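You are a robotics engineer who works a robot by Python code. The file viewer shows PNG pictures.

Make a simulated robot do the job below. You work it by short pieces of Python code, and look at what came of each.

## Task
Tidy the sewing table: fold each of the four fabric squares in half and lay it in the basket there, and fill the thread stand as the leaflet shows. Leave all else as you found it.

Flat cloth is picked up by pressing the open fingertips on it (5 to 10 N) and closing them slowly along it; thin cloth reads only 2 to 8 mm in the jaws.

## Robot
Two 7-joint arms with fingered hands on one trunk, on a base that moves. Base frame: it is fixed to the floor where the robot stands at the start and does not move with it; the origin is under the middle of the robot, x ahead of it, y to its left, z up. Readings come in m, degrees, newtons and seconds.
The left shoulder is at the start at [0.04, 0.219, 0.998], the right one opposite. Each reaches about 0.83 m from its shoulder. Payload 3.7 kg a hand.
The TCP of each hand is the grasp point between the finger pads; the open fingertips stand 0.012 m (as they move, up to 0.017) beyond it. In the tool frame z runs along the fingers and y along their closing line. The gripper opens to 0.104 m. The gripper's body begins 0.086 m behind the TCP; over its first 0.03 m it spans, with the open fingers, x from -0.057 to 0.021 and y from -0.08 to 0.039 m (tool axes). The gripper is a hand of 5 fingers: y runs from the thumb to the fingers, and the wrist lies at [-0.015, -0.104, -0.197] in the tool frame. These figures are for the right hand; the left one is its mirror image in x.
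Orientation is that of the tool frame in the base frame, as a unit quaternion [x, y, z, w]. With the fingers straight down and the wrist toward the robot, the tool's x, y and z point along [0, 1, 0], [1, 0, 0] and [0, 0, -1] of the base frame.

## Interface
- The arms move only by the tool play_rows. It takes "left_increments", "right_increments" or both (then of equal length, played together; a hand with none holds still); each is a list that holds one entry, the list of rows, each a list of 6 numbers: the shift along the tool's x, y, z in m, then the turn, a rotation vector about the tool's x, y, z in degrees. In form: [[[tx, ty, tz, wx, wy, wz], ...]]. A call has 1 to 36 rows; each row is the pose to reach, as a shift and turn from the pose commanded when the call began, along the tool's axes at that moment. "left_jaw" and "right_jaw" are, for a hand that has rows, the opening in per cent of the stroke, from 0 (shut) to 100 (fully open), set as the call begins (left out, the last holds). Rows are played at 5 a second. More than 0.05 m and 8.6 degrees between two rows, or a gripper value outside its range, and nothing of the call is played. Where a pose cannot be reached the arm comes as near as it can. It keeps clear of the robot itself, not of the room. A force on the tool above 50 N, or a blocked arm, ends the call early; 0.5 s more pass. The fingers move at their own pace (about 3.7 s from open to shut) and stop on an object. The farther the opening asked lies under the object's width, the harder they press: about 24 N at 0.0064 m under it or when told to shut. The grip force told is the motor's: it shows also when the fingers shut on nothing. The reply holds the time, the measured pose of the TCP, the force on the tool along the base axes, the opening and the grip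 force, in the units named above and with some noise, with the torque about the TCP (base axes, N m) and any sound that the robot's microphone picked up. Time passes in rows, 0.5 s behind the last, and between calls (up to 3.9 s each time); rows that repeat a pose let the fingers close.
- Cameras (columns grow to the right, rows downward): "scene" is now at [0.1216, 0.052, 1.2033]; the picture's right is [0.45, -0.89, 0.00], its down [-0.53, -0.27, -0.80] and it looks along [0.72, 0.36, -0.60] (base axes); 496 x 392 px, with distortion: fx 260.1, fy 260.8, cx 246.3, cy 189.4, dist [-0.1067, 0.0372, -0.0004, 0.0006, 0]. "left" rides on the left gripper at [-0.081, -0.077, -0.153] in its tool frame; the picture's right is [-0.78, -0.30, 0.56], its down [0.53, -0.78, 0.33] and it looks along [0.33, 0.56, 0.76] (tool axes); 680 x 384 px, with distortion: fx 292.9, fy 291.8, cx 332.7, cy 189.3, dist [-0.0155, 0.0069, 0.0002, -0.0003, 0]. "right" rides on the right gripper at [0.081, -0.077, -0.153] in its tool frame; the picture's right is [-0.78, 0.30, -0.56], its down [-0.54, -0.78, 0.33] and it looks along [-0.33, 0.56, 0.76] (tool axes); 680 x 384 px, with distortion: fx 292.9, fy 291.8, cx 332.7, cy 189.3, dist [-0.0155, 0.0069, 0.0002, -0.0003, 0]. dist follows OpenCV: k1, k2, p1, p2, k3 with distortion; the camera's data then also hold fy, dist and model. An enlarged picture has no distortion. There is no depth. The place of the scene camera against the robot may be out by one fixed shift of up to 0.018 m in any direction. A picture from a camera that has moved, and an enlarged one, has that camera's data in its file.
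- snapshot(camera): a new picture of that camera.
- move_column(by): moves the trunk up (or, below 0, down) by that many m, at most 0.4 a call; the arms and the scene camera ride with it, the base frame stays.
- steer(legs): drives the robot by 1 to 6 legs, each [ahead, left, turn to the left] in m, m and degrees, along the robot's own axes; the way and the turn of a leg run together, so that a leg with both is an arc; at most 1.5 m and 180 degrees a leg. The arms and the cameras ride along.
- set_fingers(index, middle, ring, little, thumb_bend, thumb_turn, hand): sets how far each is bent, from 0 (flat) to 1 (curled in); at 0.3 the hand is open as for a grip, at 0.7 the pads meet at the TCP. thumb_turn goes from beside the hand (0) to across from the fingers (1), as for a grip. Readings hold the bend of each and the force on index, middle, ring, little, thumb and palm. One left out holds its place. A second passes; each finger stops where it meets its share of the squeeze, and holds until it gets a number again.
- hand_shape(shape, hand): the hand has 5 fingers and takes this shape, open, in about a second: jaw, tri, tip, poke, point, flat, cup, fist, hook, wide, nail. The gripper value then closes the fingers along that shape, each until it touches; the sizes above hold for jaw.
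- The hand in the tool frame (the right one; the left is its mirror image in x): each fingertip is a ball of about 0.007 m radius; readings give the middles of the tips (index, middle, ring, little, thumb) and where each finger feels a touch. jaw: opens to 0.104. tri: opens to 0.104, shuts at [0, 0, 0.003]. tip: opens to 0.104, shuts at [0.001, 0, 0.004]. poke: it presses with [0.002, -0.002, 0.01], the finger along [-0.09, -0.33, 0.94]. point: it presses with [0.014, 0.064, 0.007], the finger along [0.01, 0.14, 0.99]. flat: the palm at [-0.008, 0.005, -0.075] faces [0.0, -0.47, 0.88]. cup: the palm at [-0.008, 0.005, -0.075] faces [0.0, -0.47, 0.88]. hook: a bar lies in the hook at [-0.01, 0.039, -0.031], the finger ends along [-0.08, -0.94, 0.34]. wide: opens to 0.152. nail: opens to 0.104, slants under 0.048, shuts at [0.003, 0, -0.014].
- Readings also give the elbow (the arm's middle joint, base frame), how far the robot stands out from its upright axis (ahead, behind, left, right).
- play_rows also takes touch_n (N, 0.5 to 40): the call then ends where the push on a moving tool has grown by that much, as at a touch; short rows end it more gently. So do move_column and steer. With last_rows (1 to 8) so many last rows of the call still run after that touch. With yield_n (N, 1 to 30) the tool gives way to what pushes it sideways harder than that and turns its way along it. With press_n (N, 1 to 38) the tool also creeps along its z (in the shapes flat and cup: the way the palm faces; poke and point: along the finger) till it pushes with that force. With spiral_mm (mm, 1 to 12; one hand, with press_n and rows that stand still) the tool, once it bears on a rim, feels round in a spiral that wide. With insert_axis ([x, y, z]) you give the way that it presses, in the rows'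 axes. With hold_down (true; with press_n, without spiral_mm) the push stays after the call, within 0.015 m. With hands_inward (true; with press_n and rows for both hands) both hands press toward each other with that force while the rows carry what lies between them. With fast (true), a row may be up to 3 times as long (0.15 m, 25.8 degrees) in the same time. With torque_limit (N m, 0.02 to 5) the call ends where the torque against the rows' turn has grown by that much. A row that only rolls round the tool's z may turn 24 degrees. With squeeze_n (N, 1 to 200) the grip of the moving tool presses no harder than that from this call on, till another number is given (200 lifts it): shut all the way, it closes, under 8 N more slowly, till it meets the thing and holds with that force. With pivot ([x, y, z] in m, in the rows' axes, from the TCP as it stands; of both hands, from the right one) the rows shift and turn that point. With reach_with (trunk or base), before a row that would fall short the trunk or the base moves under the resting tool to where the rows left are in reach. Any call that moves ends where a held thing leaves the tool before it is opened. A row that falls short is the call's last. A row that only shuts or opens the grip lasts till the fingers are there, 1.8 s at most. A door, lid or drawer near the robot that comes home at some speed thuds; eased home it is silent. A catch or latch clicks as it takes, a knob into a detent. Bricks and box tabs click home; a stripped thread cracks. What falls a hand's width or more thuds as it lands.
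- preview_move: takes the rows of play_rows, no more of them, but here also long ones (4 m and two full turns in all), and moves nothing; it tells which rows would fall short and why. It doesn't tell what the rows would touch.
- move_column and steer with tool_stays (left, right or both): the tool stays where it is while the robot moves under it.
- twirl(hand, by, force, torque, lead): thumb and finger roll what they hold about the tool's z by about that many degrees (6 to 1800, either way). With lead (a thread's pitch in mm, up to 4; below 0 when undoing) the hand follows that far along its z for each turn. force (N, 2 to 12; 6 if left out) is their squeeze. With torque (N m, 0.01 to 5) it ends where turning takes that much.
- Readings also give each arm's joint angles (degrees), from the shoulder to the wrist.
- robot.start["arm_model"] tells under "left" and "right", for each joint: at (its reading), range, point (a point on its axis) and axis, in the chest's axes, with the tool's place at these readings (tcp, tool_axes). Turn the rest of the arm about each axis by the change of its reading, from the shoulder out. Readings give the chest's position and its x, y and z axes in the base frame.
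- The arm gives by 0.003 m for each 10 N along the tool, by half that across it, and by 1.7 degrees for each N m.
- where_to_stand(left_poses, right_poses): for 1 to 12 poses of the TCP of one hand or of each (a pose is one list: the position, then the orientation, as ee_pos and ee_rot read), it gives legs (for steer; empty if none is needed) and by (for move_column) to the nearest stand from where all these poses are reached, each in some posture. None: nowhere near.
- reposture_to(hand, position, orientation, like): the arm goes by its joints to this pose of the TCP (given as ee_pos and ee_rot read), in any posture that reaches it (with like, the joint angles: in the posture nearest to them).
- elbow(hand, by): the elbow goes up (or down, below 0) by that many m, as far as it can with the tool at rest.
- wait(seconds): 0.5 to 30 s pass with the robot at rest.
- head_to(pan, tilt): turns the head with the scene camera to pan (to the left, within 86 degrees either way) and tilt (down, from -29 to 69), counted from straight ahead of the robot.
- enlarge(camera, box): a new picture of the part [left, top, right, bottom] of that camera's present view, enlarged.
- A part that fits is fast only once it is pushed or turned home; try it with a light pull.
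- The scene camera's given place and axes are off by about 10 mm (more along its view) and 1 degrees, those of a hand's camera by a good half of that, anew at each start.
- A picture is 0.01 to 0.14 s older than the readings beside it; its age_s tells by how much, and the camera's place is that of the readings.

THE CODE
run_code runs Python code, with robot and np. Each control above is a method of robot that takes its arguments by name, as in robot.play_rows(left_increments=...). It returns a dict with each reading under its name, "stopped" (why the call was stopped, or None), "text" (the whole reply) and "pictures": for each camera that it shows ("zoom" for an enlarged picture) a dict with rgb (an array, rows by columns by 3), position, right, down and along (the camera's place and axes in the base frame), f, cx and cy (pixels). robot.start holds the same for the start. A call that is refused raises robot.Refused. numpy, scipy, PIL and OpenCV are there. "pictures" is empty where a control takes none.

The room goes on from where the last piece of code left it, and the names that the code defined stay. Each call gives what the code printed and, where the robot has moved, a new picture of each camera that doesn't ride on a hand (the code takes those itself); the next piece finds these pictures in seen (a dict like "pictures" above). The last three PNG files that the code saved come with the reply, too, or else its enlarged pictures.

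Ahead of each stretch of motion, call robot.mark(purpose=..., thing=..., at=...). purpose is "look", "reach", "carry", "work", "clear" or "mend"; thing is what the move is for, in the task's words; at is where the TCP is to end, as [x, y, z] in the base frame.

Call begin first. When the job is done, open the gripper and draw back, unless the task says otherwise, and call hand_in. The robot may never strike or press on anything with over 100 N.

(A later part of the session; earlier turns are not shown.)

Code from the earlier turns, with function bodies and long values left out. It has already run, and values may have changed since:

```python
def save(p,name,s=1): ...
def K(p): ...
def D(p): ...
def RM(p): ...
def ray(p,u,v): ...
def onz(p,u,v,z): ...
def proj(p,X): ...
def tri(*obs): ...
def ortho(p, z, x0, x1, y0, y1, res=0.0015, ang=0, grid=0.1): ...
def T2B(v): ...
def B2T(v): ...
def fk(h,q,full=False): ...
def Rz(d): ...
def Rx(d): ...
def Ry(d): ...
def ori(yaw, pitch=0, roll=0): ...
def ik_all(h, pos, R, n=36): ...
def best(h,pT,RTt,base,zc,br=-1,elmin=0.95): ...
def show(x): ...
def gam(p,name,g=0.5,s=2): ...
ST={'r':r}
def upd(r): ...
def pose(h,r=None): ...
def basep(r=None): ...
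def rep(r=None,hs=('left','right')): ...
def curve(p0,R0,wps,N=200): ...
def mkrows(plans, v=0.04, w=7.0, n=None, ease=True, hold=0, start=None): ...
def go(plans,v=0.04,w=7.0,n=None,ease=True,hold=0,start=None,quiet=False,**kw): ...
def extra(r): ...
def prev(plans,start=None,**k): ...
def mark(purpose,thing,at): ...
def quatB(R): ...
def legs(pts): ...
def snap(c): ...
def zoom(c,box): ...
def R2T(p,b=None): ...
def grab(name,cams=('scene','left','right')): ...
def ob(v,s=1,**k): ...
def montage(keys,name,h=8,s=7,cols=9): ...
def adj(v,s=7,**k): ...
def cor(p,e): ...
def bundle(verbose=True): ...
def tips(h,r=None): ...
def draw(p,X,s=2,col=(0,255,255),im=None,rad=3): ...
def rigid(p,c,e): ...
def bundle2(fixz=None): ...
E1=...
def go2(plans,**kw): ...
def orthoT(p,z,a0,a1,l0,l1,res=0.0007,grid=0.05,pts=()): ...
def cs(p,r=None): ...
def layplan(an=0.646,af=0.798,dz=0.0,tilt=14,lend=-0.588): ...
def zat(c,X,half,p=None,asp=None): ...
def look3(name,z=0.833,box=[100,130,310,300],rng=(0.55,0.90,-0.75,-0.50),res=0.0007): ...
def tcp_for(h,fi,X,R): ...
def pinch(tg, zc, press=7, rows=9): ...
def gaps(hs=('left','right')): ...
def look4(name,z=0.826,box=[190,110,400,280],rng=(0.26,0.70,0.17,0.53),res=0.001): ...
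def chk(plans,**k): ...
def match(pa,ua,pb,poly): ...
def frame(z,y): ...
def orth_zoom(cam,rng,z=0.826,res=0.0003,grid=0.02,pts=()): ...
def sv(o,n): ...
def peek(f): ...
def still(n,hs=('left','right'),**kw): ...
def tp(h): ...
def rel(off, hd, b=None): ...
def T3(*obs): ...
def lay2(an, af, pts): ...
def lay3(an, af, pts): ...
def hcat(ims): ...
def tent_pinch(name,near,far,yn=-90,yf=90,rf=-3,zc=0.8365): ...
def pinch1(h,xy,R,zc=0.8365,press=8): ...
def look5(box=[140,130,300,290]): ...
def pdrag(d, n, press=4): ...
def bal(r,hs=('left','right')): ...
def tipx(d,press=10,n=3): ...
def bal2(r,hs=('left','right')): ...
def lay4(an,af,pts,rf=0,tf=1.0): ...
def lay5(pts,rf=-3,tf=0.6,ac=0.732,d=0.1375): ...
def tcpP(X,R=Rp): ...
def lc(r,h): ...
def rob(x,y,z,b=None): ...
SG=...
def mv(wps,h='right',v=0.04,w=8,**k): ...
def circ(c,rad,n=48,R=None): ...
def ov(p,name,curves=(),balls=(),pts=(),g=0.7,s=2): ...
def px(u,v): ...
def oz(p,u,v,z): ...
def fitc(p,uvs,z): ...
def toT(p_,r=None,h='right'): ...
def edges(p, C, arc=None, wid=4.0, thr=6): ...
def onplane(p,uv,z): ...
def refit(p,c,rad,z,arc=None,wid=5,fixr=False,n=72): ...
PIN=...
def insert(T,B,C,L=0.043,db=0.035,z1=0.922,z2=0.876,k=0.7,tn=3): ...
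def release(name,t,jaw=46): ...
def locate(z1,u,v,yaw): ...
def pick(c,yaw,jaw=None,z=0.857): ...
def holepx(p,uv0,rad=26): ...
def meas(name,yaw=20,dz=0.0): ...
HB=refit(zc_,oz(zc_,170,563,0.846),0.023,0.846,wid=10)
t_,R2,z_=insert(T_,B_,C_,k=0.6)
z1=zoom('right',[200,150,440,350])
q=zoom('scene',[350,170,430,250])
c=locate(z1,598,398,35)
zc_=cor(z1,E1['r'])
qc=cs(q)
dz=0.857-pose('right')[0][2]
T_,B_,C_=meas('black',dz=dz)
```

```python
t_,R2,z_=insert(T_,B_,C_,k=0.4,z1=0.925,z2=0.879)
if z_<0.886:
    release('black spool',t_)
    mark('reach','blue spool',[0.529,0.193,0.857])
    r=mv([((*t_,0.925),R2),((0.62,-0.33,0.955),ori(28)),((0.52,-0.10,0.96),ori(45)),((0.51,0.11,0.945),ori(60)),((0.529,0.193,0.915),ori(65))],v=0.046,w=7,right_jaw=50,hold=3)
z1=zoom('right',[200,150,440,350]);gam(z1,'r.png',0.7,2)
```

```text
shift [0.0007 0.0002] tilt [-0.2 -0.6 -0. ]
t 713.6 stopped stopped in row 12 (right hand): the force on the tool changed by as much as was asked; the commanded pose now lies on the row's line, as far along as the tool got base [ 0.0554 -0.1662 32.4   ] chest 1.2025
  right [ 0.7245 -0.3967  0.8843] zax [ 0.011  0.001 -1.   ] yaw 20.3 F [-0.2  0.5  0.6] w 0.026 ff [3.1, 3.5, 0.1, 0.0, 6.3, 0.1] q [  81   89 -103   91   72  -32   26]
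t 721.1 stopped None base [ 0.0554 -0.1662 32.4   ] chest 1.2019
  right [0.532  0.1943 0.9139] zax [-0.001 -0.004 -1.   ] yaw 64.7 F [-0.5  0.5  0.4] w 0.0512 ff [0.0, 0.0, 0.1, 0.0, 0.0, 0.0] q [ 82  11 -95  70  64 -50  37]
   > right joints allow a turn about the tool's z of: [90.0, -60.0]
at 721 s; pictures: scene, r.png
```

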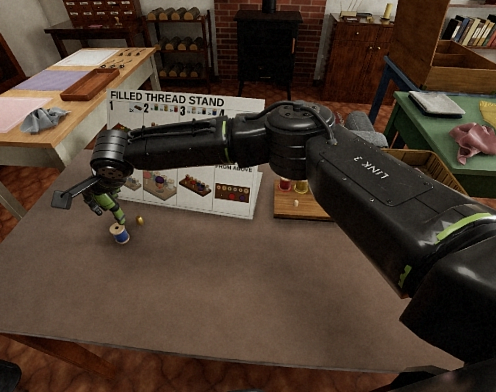

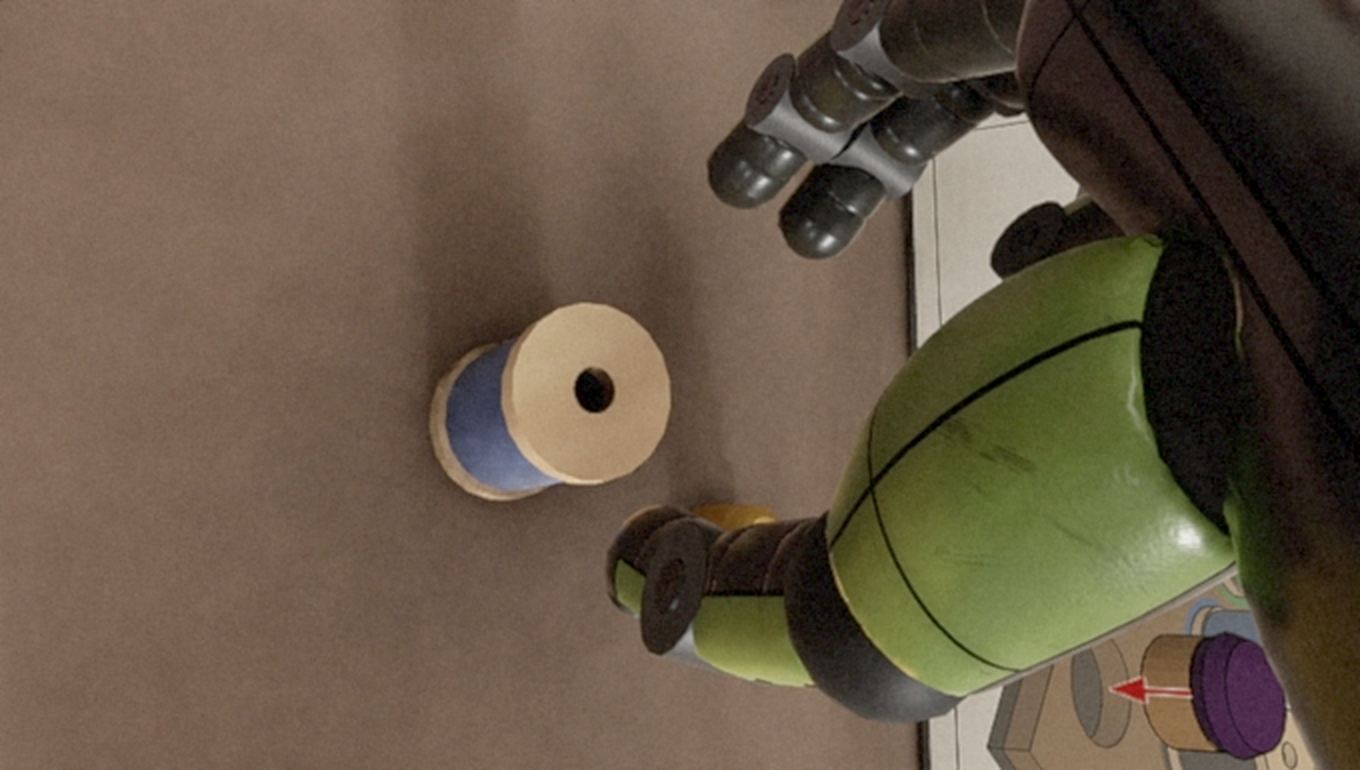

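```python
c=locate(z1,594,389,65);CMD={}
pick(c+[0.0003,0],65);dz=0.857-pose('right')[0][2]
mark('carry','blue spool',[*PIN['blue'],0.88])
r=mv([((*c,0.895),ori(65)),((0.51,0.11,0.935),ori(60)),((0.52,-0.10,0.955),ori(45)),((0.62,-0.30,0.955),ori(28)),((*(PIN['blue']+[0.001,0]),0.945),ori(20))],v=0.044,w=7,hold=3)
T_,B_,C_=meas('blue',dz=dz)
```

```text
top [0.5302 0.1954] 0.01735 65 bot [0.5296 0.1953] 25
t 723.8 stopped None base [ 0.0554 -0.1662 32.4   ] chest 1.2019
  right [0.5309 0.1953 0.8573] zax [-0.002  0.004 -1.   ] yaw 65.2 F [-0.5  0.5 -0.2] w 0.0512 ff [0.0, 0.0, 0.0, 0.0, 0.1, 0.0] q [ 76  10 -96  66  60 -44  36]
   > right joints allow a turn about the tool's z of: [80.0, -50.0]
t 726.2 stopped None base [ 0.0554 -0.1662 32.4   ] chest 1.2019
  right [0.5302 0.1956 0.8571] zax [-0.003  0.005 -1.   ] yaw 65.2 F [-0.7  0.6  0. ] w 0.0244 ff [3.8, 4.0, 0.1, 0.0, 7.8, 0.0] q [ 76  10 -96  66  59 -44  36]
0.0244 8.1 [[0.0064, 0.0161, 0.004], [-0.0078, 0.0137, 0.0036], None, None, [-0.0006, -0.0156, 0.0039]]
t 731.7 stopped None base [ 0.0554 -0.1662 32.4   ] chest 1.2028
  right [ 0.7234 -0.3503  0.944 ] zax [ 0.006  0.006 -1.   ] yaw 20.4 F [-0.6 -0.1 -0.5] w 0.0252 ff [3.7, 3.9, 0.0, 0.1, 7.9, 0.1] q [ 79  88 -90  97  70 -45  31]
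   > right joints allow a turn about the tool's z of: [170.0, -110.0]
TCP [ 0.7234 -0.3503  0.944 ] hole [ 0.7254 -0.3505] top [ 0.7254 -0.3505] 52 bot [ 0.7242 -0.3493] 28 ring [ 0.7237 -0.3497] 0.0207 45
at 732 s; pictures: scene, r.png
```

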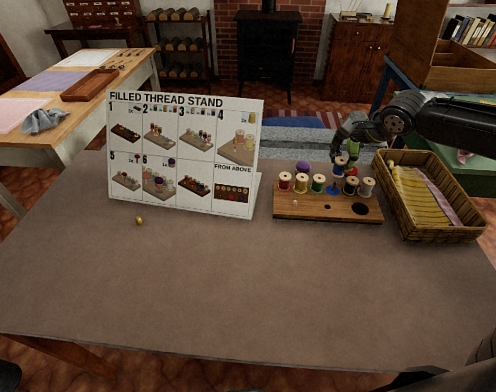

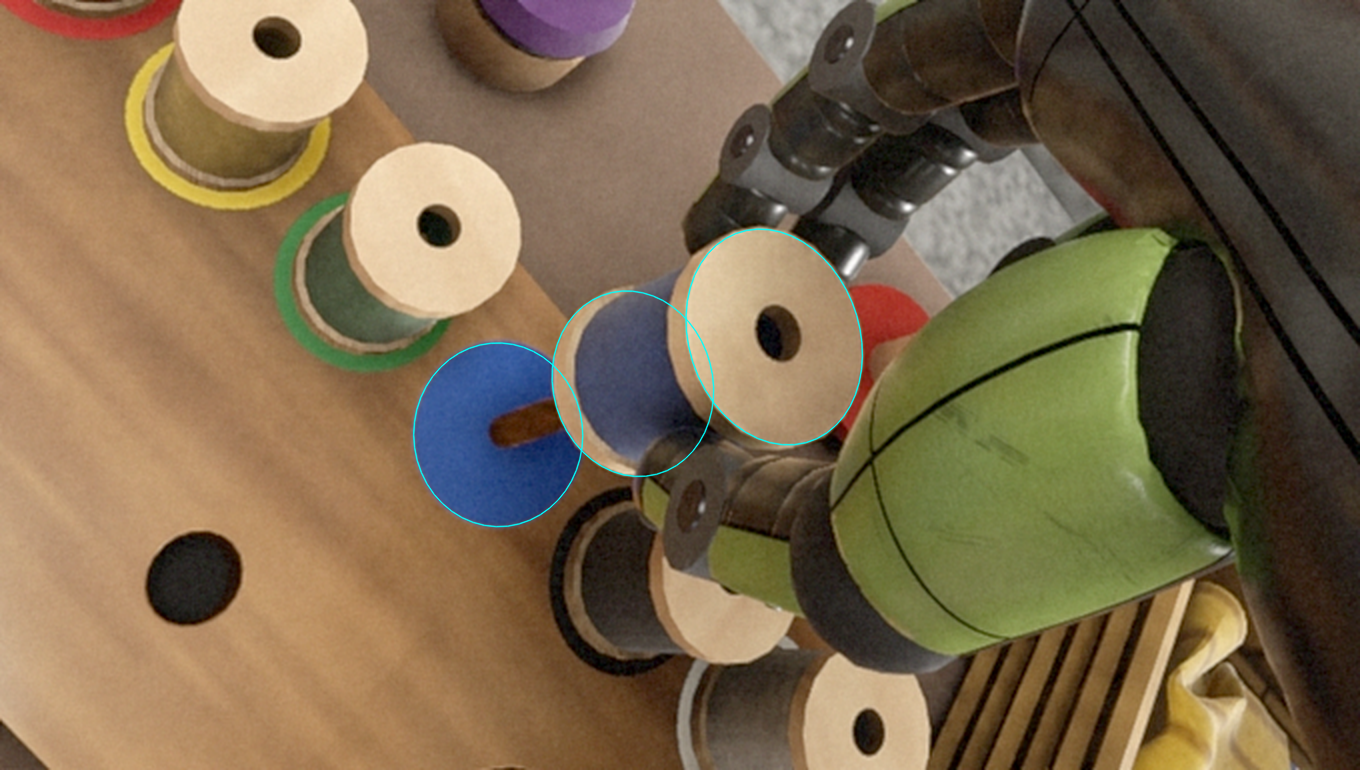

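```python
z1=zoom('right',[200,150,440,350]);zc_=cor(z1,E1['r']);HS=refit(zc_,oz(zc_,194,578,0.846),0.009,0.846,wid=6);print('small hole',HS[0],HS[1],len(HS[2]))
L_=cs(SG['left'])
print('blue (scene)',oz(L_,342,388,0.865),'true',c)
for z in (0.844,0.846,0.848): print('thimble top',oz(L_,652,238,z))
print('thimble bottom',fitc(L_,[(738,305),(725,334),(700,347),(672,351),(645,343)],0.824),'leaflet edge',oz(L_,600,18,0.824),oz(L_,980,76,0.824))
t_,R2,z_=insert(T_,B_,C_,k=0.4)
print(z_)
```

```text
small hole [ 0.6595 -0.3261] 0.008435787650303164 72
blue (scene) [0.5293 0.1964 0.865 ] true [0.5302 0.1954]
thimble top [0.5817 0.1676 0.844 ]
thimble top [0.5802 0.1664 0.846 ]
thimble top [0.5787 0.1652 0.848 ]
thimble bottom (array([0.5794, 0.1656]), np.float64(0.0092), np.float64(0.0004)) leaflet edge [0.653  0.2121 0.824 ] [0.643  0.1285 0.824 ]
shift [-0.0009  0.    ] tilt [-0.6 -0.7 -0. ]
t 735.9 stopped stopped in row 12 (right hand): the force on the tool changed by as much as was asked; the commanded pose now lies on the row's line, as far along as the tool got base [ 0.0554 -0.1662 32.4   ] chest 1.2028
  right [ 0.723  -0.3501  0.8797] zax [ 0.012 -0.    -1.   ] yaw 19.9 F [-0.7  0.2  0.5] w 0.0252 ff [4.4, 4.9, 0.1, 0.0, 8.1, 0.1] q [ 72  84 -94  94  62 -36  39]
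0.8797
at 736 s; pictures: scene, 1066_zoom.png
```

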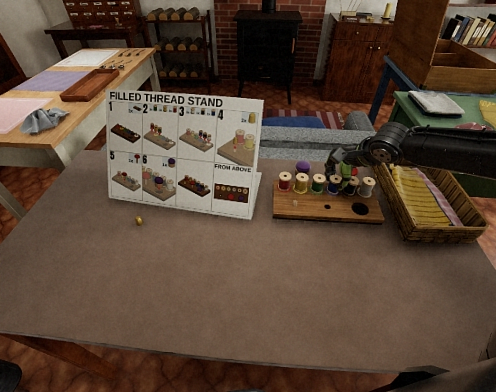

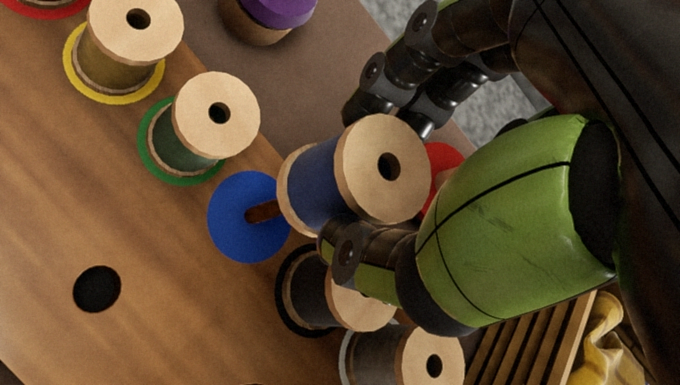

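```python
release('blue spool',t_)
mark('reach','thimble',[0.581,0.165,0.84])
r=mv([((*t_,0.925),R2),((0.62,-0.29,0.955),ori(28)),((0.535,-0.09,0.95),ori(45)),((0.55,0.10,0.92),ori(62)),((0.579,0.164,0.885),ori(68))],v=0.046,w=7,hold=3)
z1=zoom('right',[230,170,400,320]);gam(z1,'r.png',0.7,2)
q=zoom('scene',[95,165,185,240]);gam(q,'s.png',0.7,2)
```

```text
t 743.0 stopped None base [ 0.0554 -0.1662 32.4   ] chest 1.2035
  right [0.5782 0.1641 0.8805] zax [-0.    -0.007 -1.   ] yaw 68.0 F [-0.7  0.5  0. ] w 0.0484 ff [0.0, 0.1, 0.0, 0.1, 0.0, 0.0] q [ 76  16 -90  65  67 -46  20]
   > right joints allow a turn about the tool's z of: [90.0, -50.0]
at 743 s; pictures: scene, r.png, s.png
```

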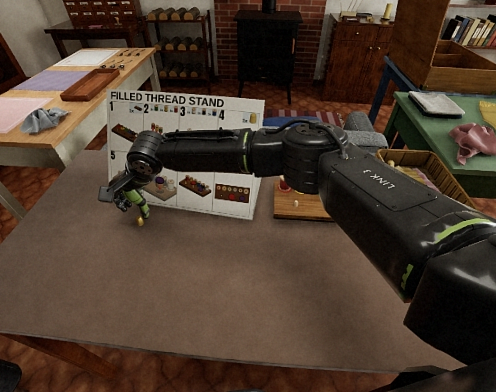

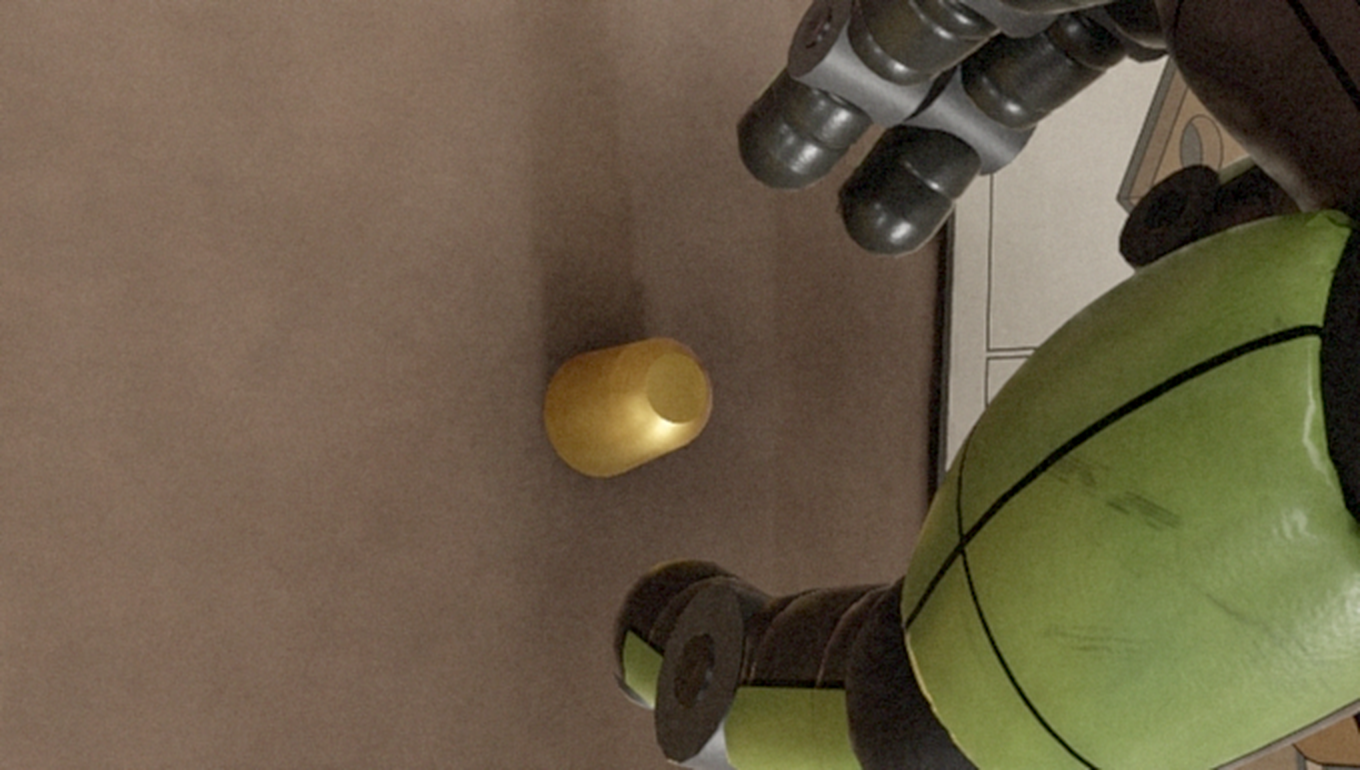

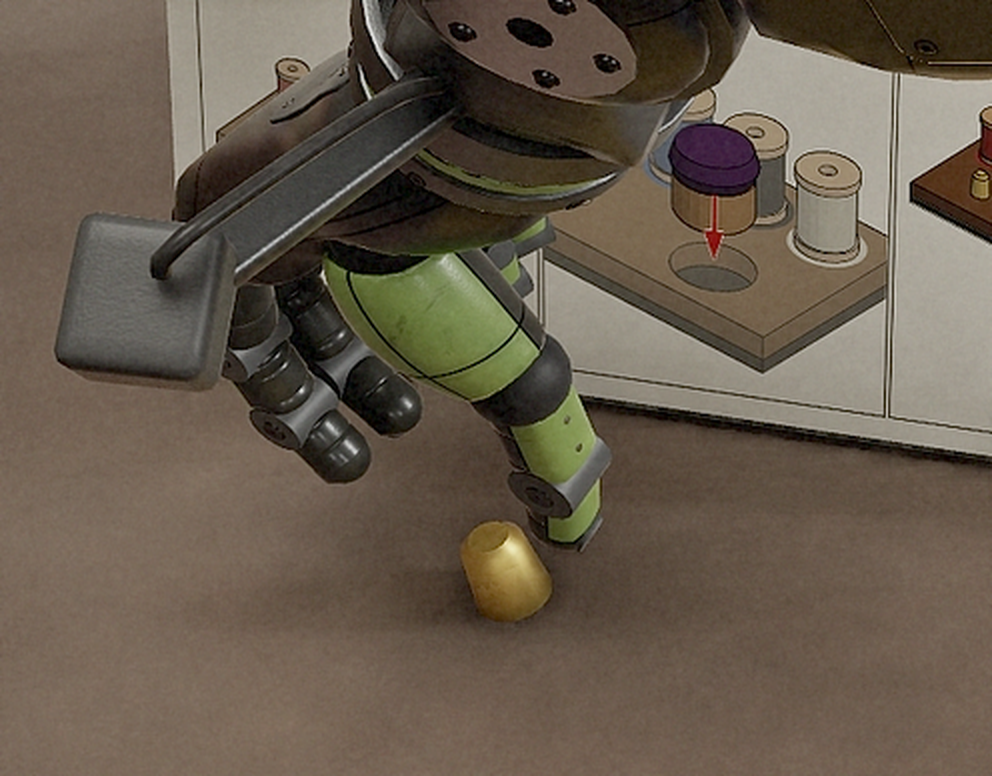

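```python
zc_=cor(z1,E1['r'])
bh=refit(zc_,fitc(zc_,[(545,410),(560,372),(555,445),(580,470),(610,476)],0.823)[0],0.0093,0.823,arc=(115,280),wid=3);print(bh[0],bh[1],len(bh[2]))
for z in(0.844,0.846,0.848): print(oz(zc_,677,387,z))
print('leaflet edge',oz(zc_,950,300,0.824))
```

```text
[0.5823 0.1676] 0.009594497034212777 33
[0.5837 0.1681 0.844 ]
[0.5825 0.1677 0.846 ]
[0.5814 0.1672 0.848 ]
leaflet edge [0.6535 0.1948 0.824 ]
at 743 s; pictures: none, as the robot has not moved
```

```python
c=np.array([0.582,0.1675]);CMD={}
r=mv([((*c,0.862),ori(68)),((*c,0.840),ori(68))],v=0.015,touch_n=4,right_jaw=32)
assert np.linalg.norm(pose('right')[0]-np.array([*c,0.840]))<0.003
r=still(8,('right',),right_jaw=0,squeeze_n=5);rep(r,('right',))
print(r['right_width'],r['right_finger_force'],r.get('right_touch'),r['right_fingertips'])
z1=zoom('right',[230,170,400,320]);gam(z1,'r.png',0.7,2)
q=zoom('scene',[115,190,165,235]);gam(q,'s.png',0.7,2)
```

```text
t 745.1 stopped None base [ 0.0554 -0.1662 32.4   ] chest 1.2035
  right [0.582  0.1677 0.8398] zax [-0.003 -0.    -1.   ] yaw 68.0 F [-0.3  0.5  0. ] w 0.0332 ff [0.0, 0.0, 0.0, 0.0, 0.0, 0.1] q [ 72  13 -90  58  66 -42  17]
   > right joints allow a turn about the tool's z of: [90.0, -40.0]
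t 747.9 stopped None base [ 0.0554 -0.1662 32.4   ] chest 1.2035
  right [0.5819 0.167  0.8406] zax [-0.002  0.001 -1.   ] yaw 68.0 F [-0.5  0.3  0.6] w 0.0104 ff [1.6, 2.4, 0.0, 0.0, 3.5, 0.1] q [ 72  13 -90  59  66 -42  17]
0.0104 3.3 [[0.0053, 0.0059, 0.0035], [-0.0067, 0.0074, 0.004], None, None, [-0.0007, -0.0089, 0.0034]] [[0.0087, 0.0121, 0.0041], [-0.0085, 0.0118, 0.0042], [-0.0247, -0.0055, -0.0611], [-0.0365, -0.007, -0.0676], [0.0007, -0.0143, 0.0029]]
at 748 s; pictures: scene, r.png, s.png
```

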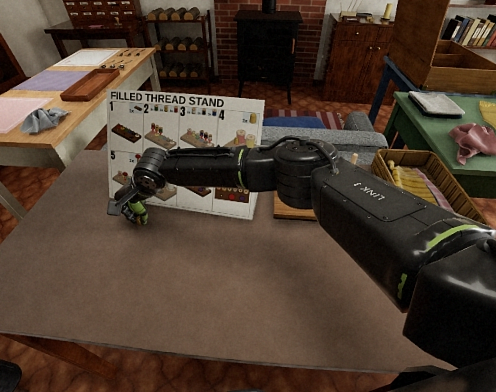

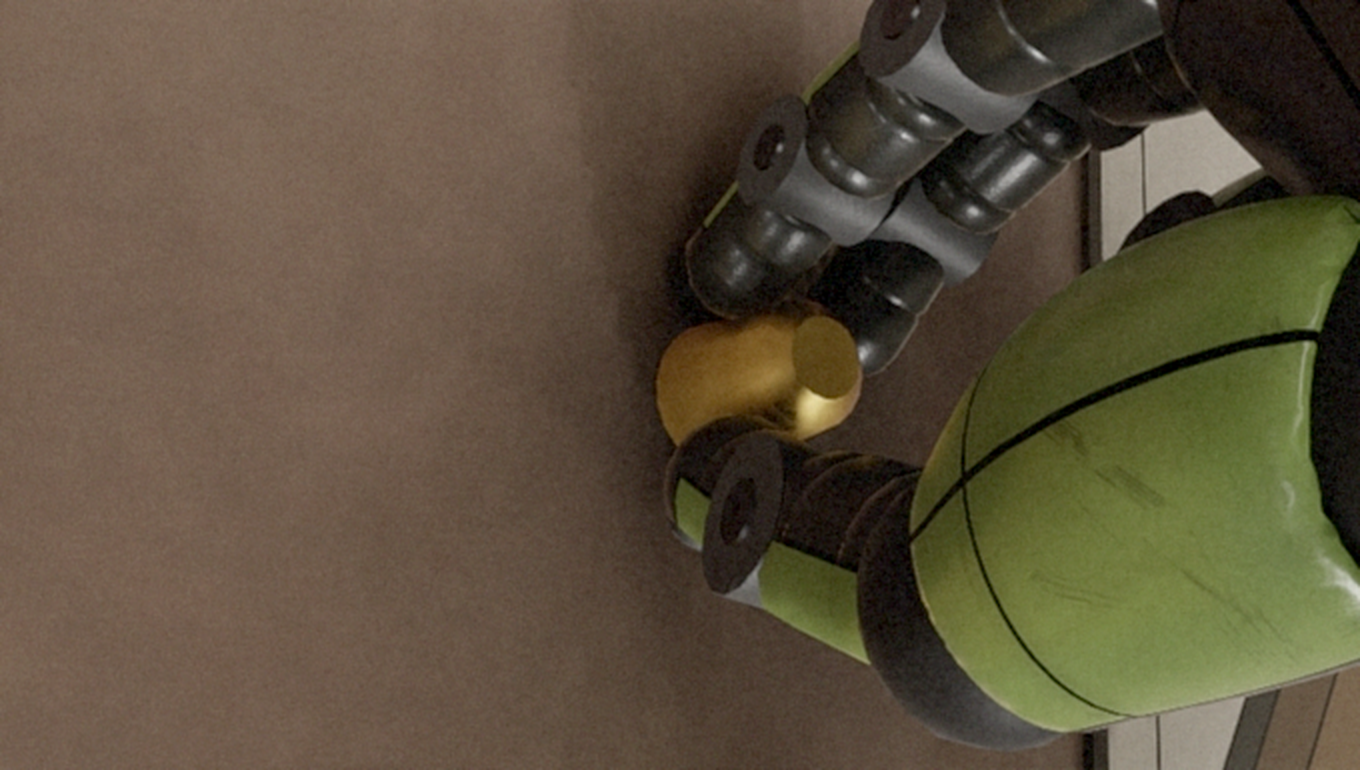

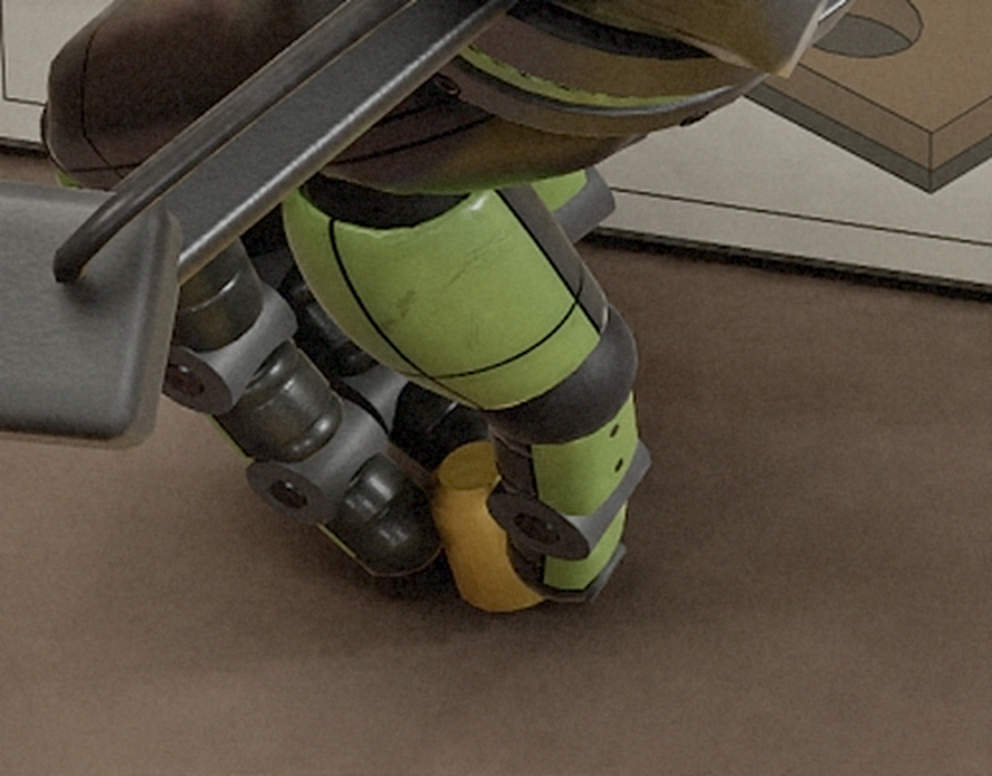

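```python
mark('carry','thimble',[0.661,-0.2385,0.864])
r=mv([((*c,0.868),ori(68)),((0.555,0.09,0.905),ori(60)),((0.55,-0.09,0.925),ori(43)),((0.60,-0.22,0.922),ori(30)),((0.660,-0.2385,0.91),ori(25))],v=0.04,w=7,hold=3)
print(r['right_width'],r['right_finger_force'],r.get('right_touch'))
z1=zoom('right',[230,170,400,320]);gam(z1,'r.png',0.7,2)
q=zoom('scene',[265,160,325,220]);gam(q,'s.png',0.7,2)
```

```text
t 752.1 stopped None base [ 0.0554 -0.1662 32.4   ] chest 1.2028
  right [ 0.6609 -0.2391  0.9108] zax [ 0.001 -0.002 -1.   ] yaw 25.1 F [-0.5  0.1  0.4] w 0.012 ff [1.7, 3.0, 0.0, 0.1, 4.4, 0.0] q [ 71  79 -87 111  51 -51  54]
   > right joints allow a turn about the tool's z of: [140.0, -190.0]
0.012 5.0 [[0.0059, 0.0057, 0.0031], [-0.0054, 0.0084, 0.0038], None, None, [-0.0008, -0.0092, 0.003]]
at 752 s; pictures: scene, r.png, s.png
```

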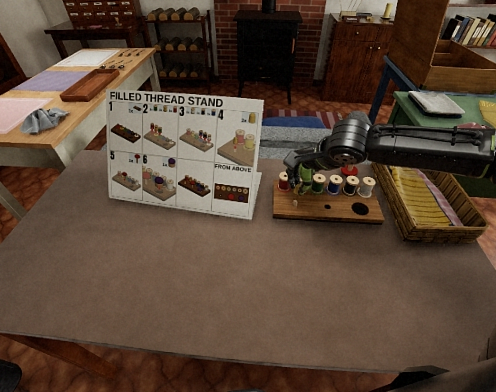

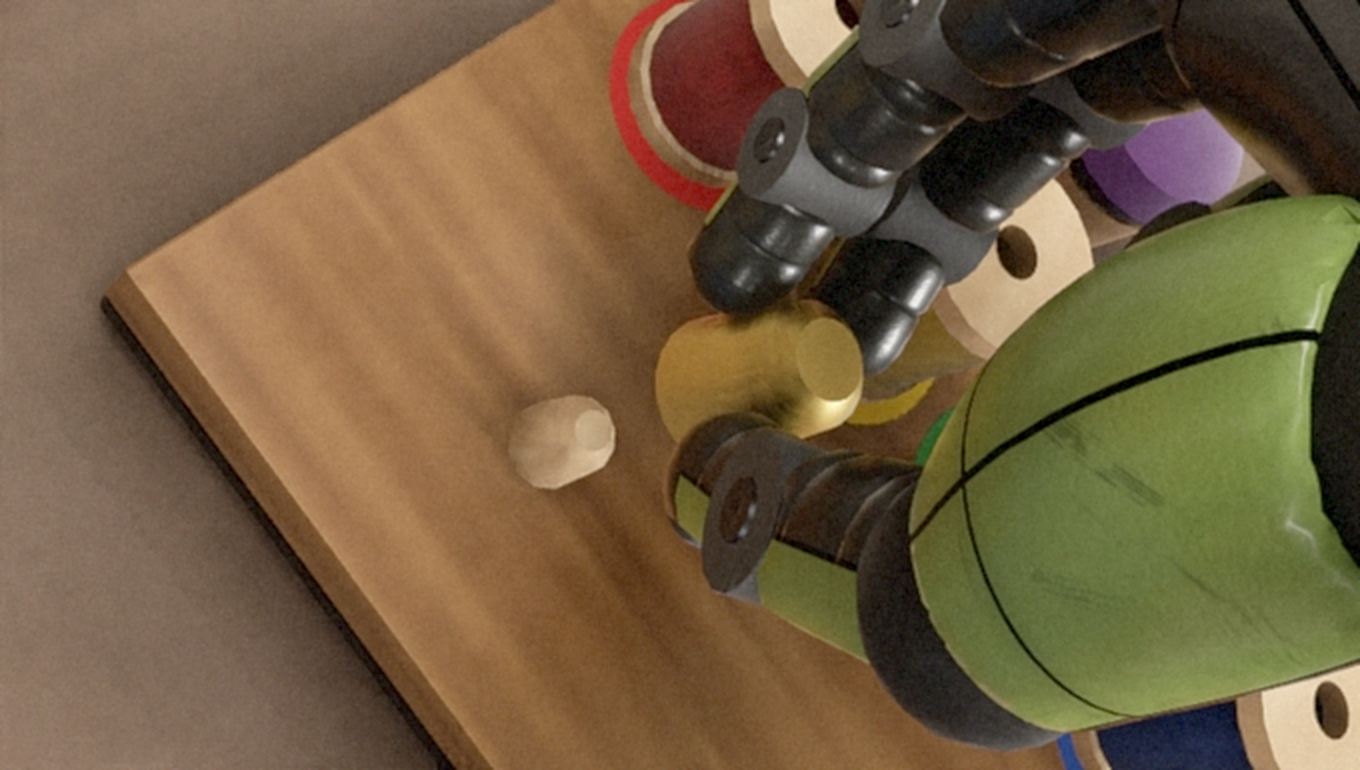

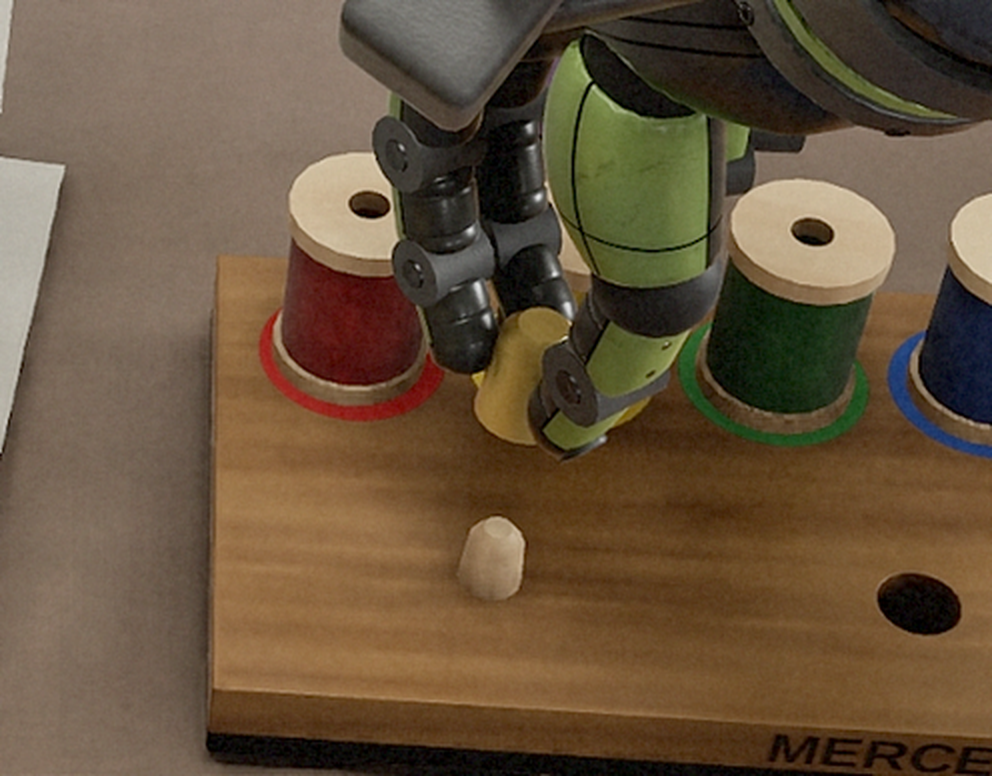

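```python
zc_=cor(z1,E1['r']);p_=pose('right')[0];zb=p_[2]-0.0172;zt=zb+0.023
B=refit(zc_,fitc(zc_,[(655,385),(665,347),(695,318),(660,415),(675,440)],zb)[0],0.0096,zb,arc=(80,200),wid=3,fixr=True)
print('mouth',B[0],len(B[2]),'top',oz(zc_,829,359,zt),'TCP',p_)
C=refit(zc_,fitc(zc_,[(508,445),(520,412),(515,470),(535,486),(555,489)],0.846)[0],0.0068,0.846,arc=(80,250),wid=3);print('peg base',C[0],C[1],len(C[2]),[oz(zc_,594,430,z) for z in(0.86,0.862)])
ov(zc_,'r.png',curves=[circ([*B[0],zb],B[1]),circ([*C[0],0.846],C[1])])
```

```text
mouth [ 0.6617 -0.2391] 22 top [ 0.6624 -0.2402  0.9166] TCP [ 0.6609 -0.2391  0.9108]
peg base [ 0.6605 -0.2383] 0.006685251779670459 27 [array([ 0.661 , -0.2387,  0.86  ]), array([ 0.6599, -0.2383,  0.862 ])]
at 752 s; pictures: r.png
```

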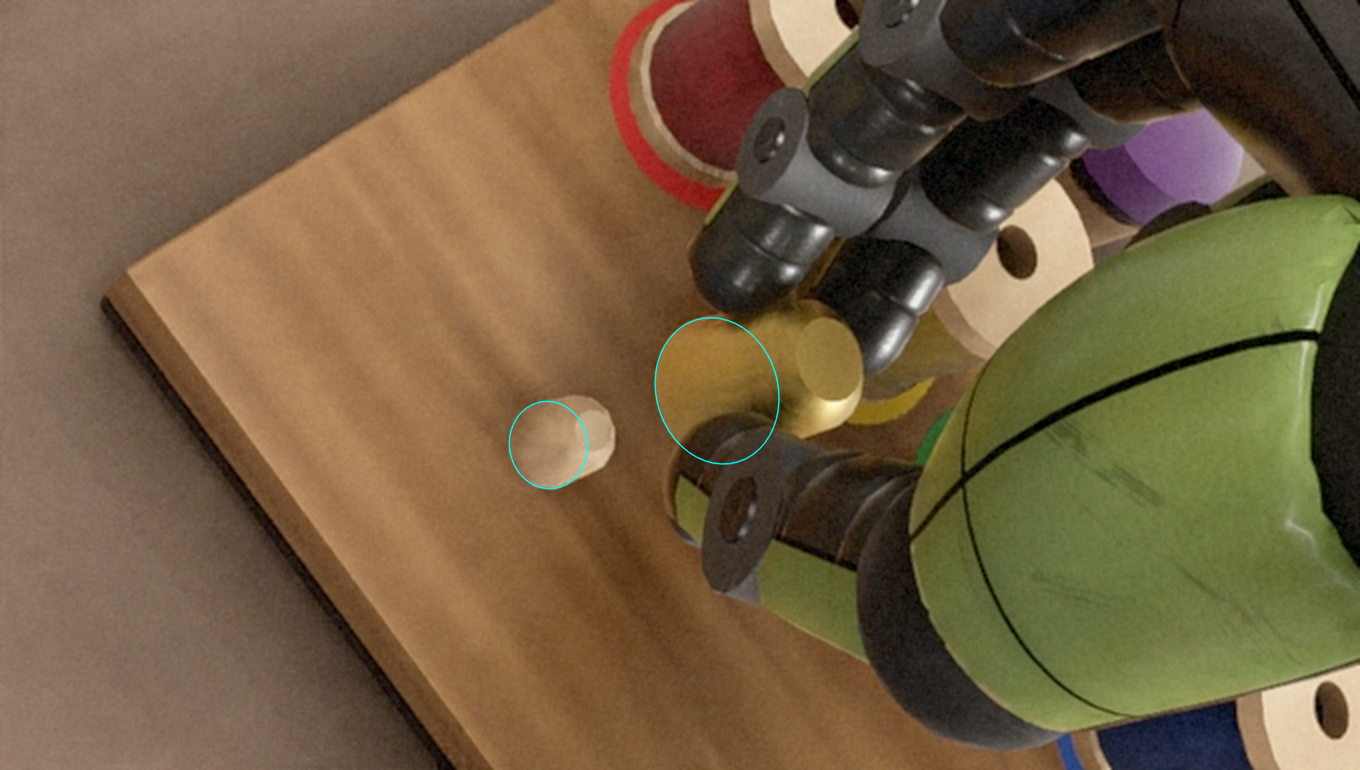

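```python
t_,R2,z_=insert(np.array([0.6624,-0.2402]),B[0],C[0],L=0.023,db=0.017,z1=0.886,z2=0.859,k=0.3,tn=2.5)
r=ST['r'];print(r['right_width'],r['right_finger_force'],r.get('right_touch'))
z1=zoom('right',[230,170,400,320]);gam(z1,'r.png',0.7,2)
q=zoom('scene',[265,160,325,220]);gam(q,'s.png',0.7,2)
```

```text
shift [-0.0013  0.001 ] tilt [-0.8 -0.6 -0. ]
t 755.5 stopped stopped in row 7 (right hand): the force on the tool changed by as much as was asked; the commanded pose now lies on the row's line, as far along as the tool got base [ 0.0554 -0.1662 32.4   ] chest 1.2038
  right [ 0.6593 -0.2371  0.863 ] zax [ 0.01  -0.008 -1.   ] yaw 25.1 F [-0.6  0.6  0.6] w 0.0116 ff [1.7, 3.9, 0.0, 0.0, 4.8, 0.0] q [ 68  76 -92 108  42 -46  61]
0.0116 5.1 [[0.0061, 0.0069, 0.004], [-0.0057, 0.0074, 0.0049], None, None, [-0.0001, -0.0083, 0.003]]
at 755 s; pictures: scene, r.png, s.png
```

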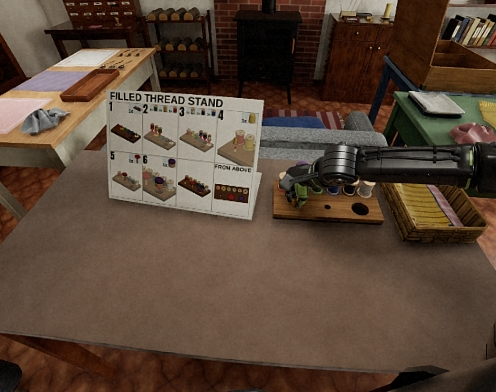

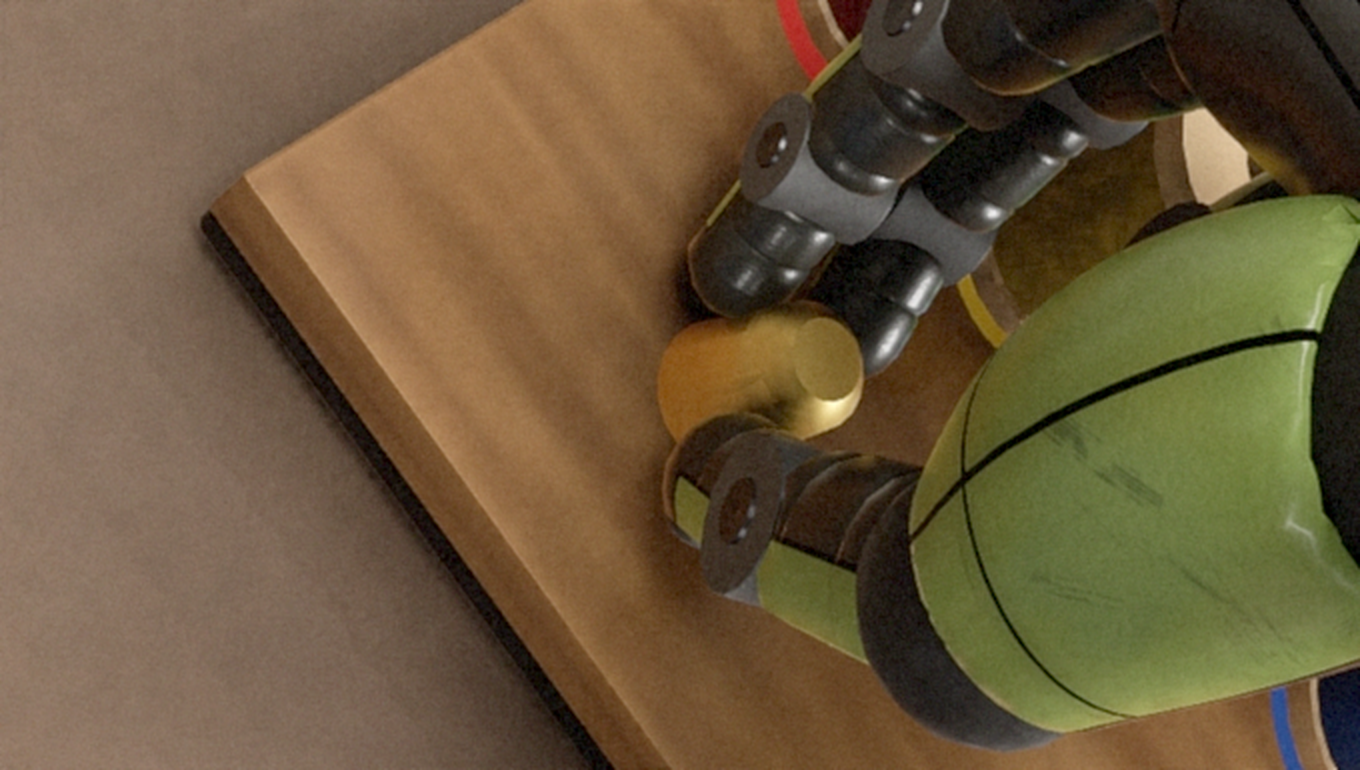

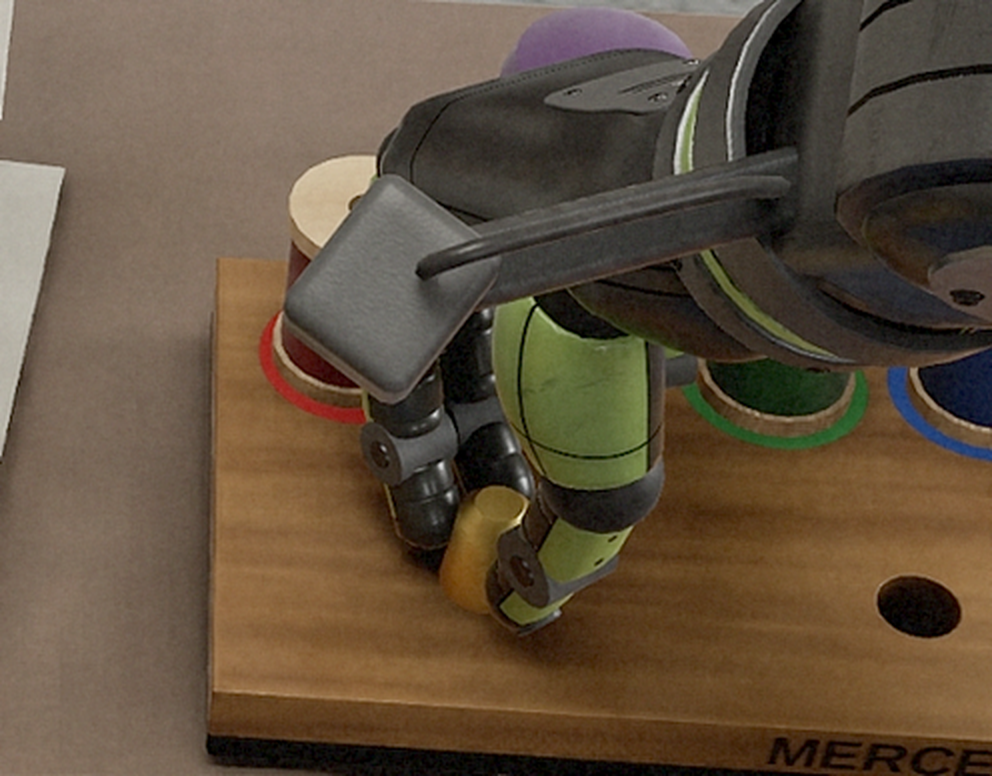

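```python
release('thimble',t_,jaw=25)
mark('reach','darning mushroom',[0.832,-0.426,0.892])
r=mv([((*t_,0.905),R2),((0.69,-0.28,0.945),ori(27)),((0.785,-0.385,0.955),ori(30)),((0.831,-0.426,0.94),ori(32))],v=0.035,w=7,right_jaw=32,hold=3)
z1=zoom('right',[200,150,440,350]);gam(z1,'r.png',0.7,2)
q=zoom('scene',[325,125,385,185]);gam(q,'s.png',0.7,2)
q2=zoom('scene',[265,150,390,230]);gam(q2,'l.png',0.7,2)
```

```text
t 760.4 stopped None base [ 0.0554 -0.1662 32.4   ] chest 1.2033
  right [ 0.8311 -0.4264  0.9385] zax [-0.001  0.004 -1.   ] yaw 32.2 F [-0.4  0.4  0.3] w 0.0312 ff [0.0, 0.0, 0.1, 0.0, 0.1, 0.1] q [ 75  72 -82  49 110 -49 -32]
   > right joints allow a turn about the tool's z of: [120.0, -20.0]
at 760 s; pictures: scene, r.png, s.png, l.png
```

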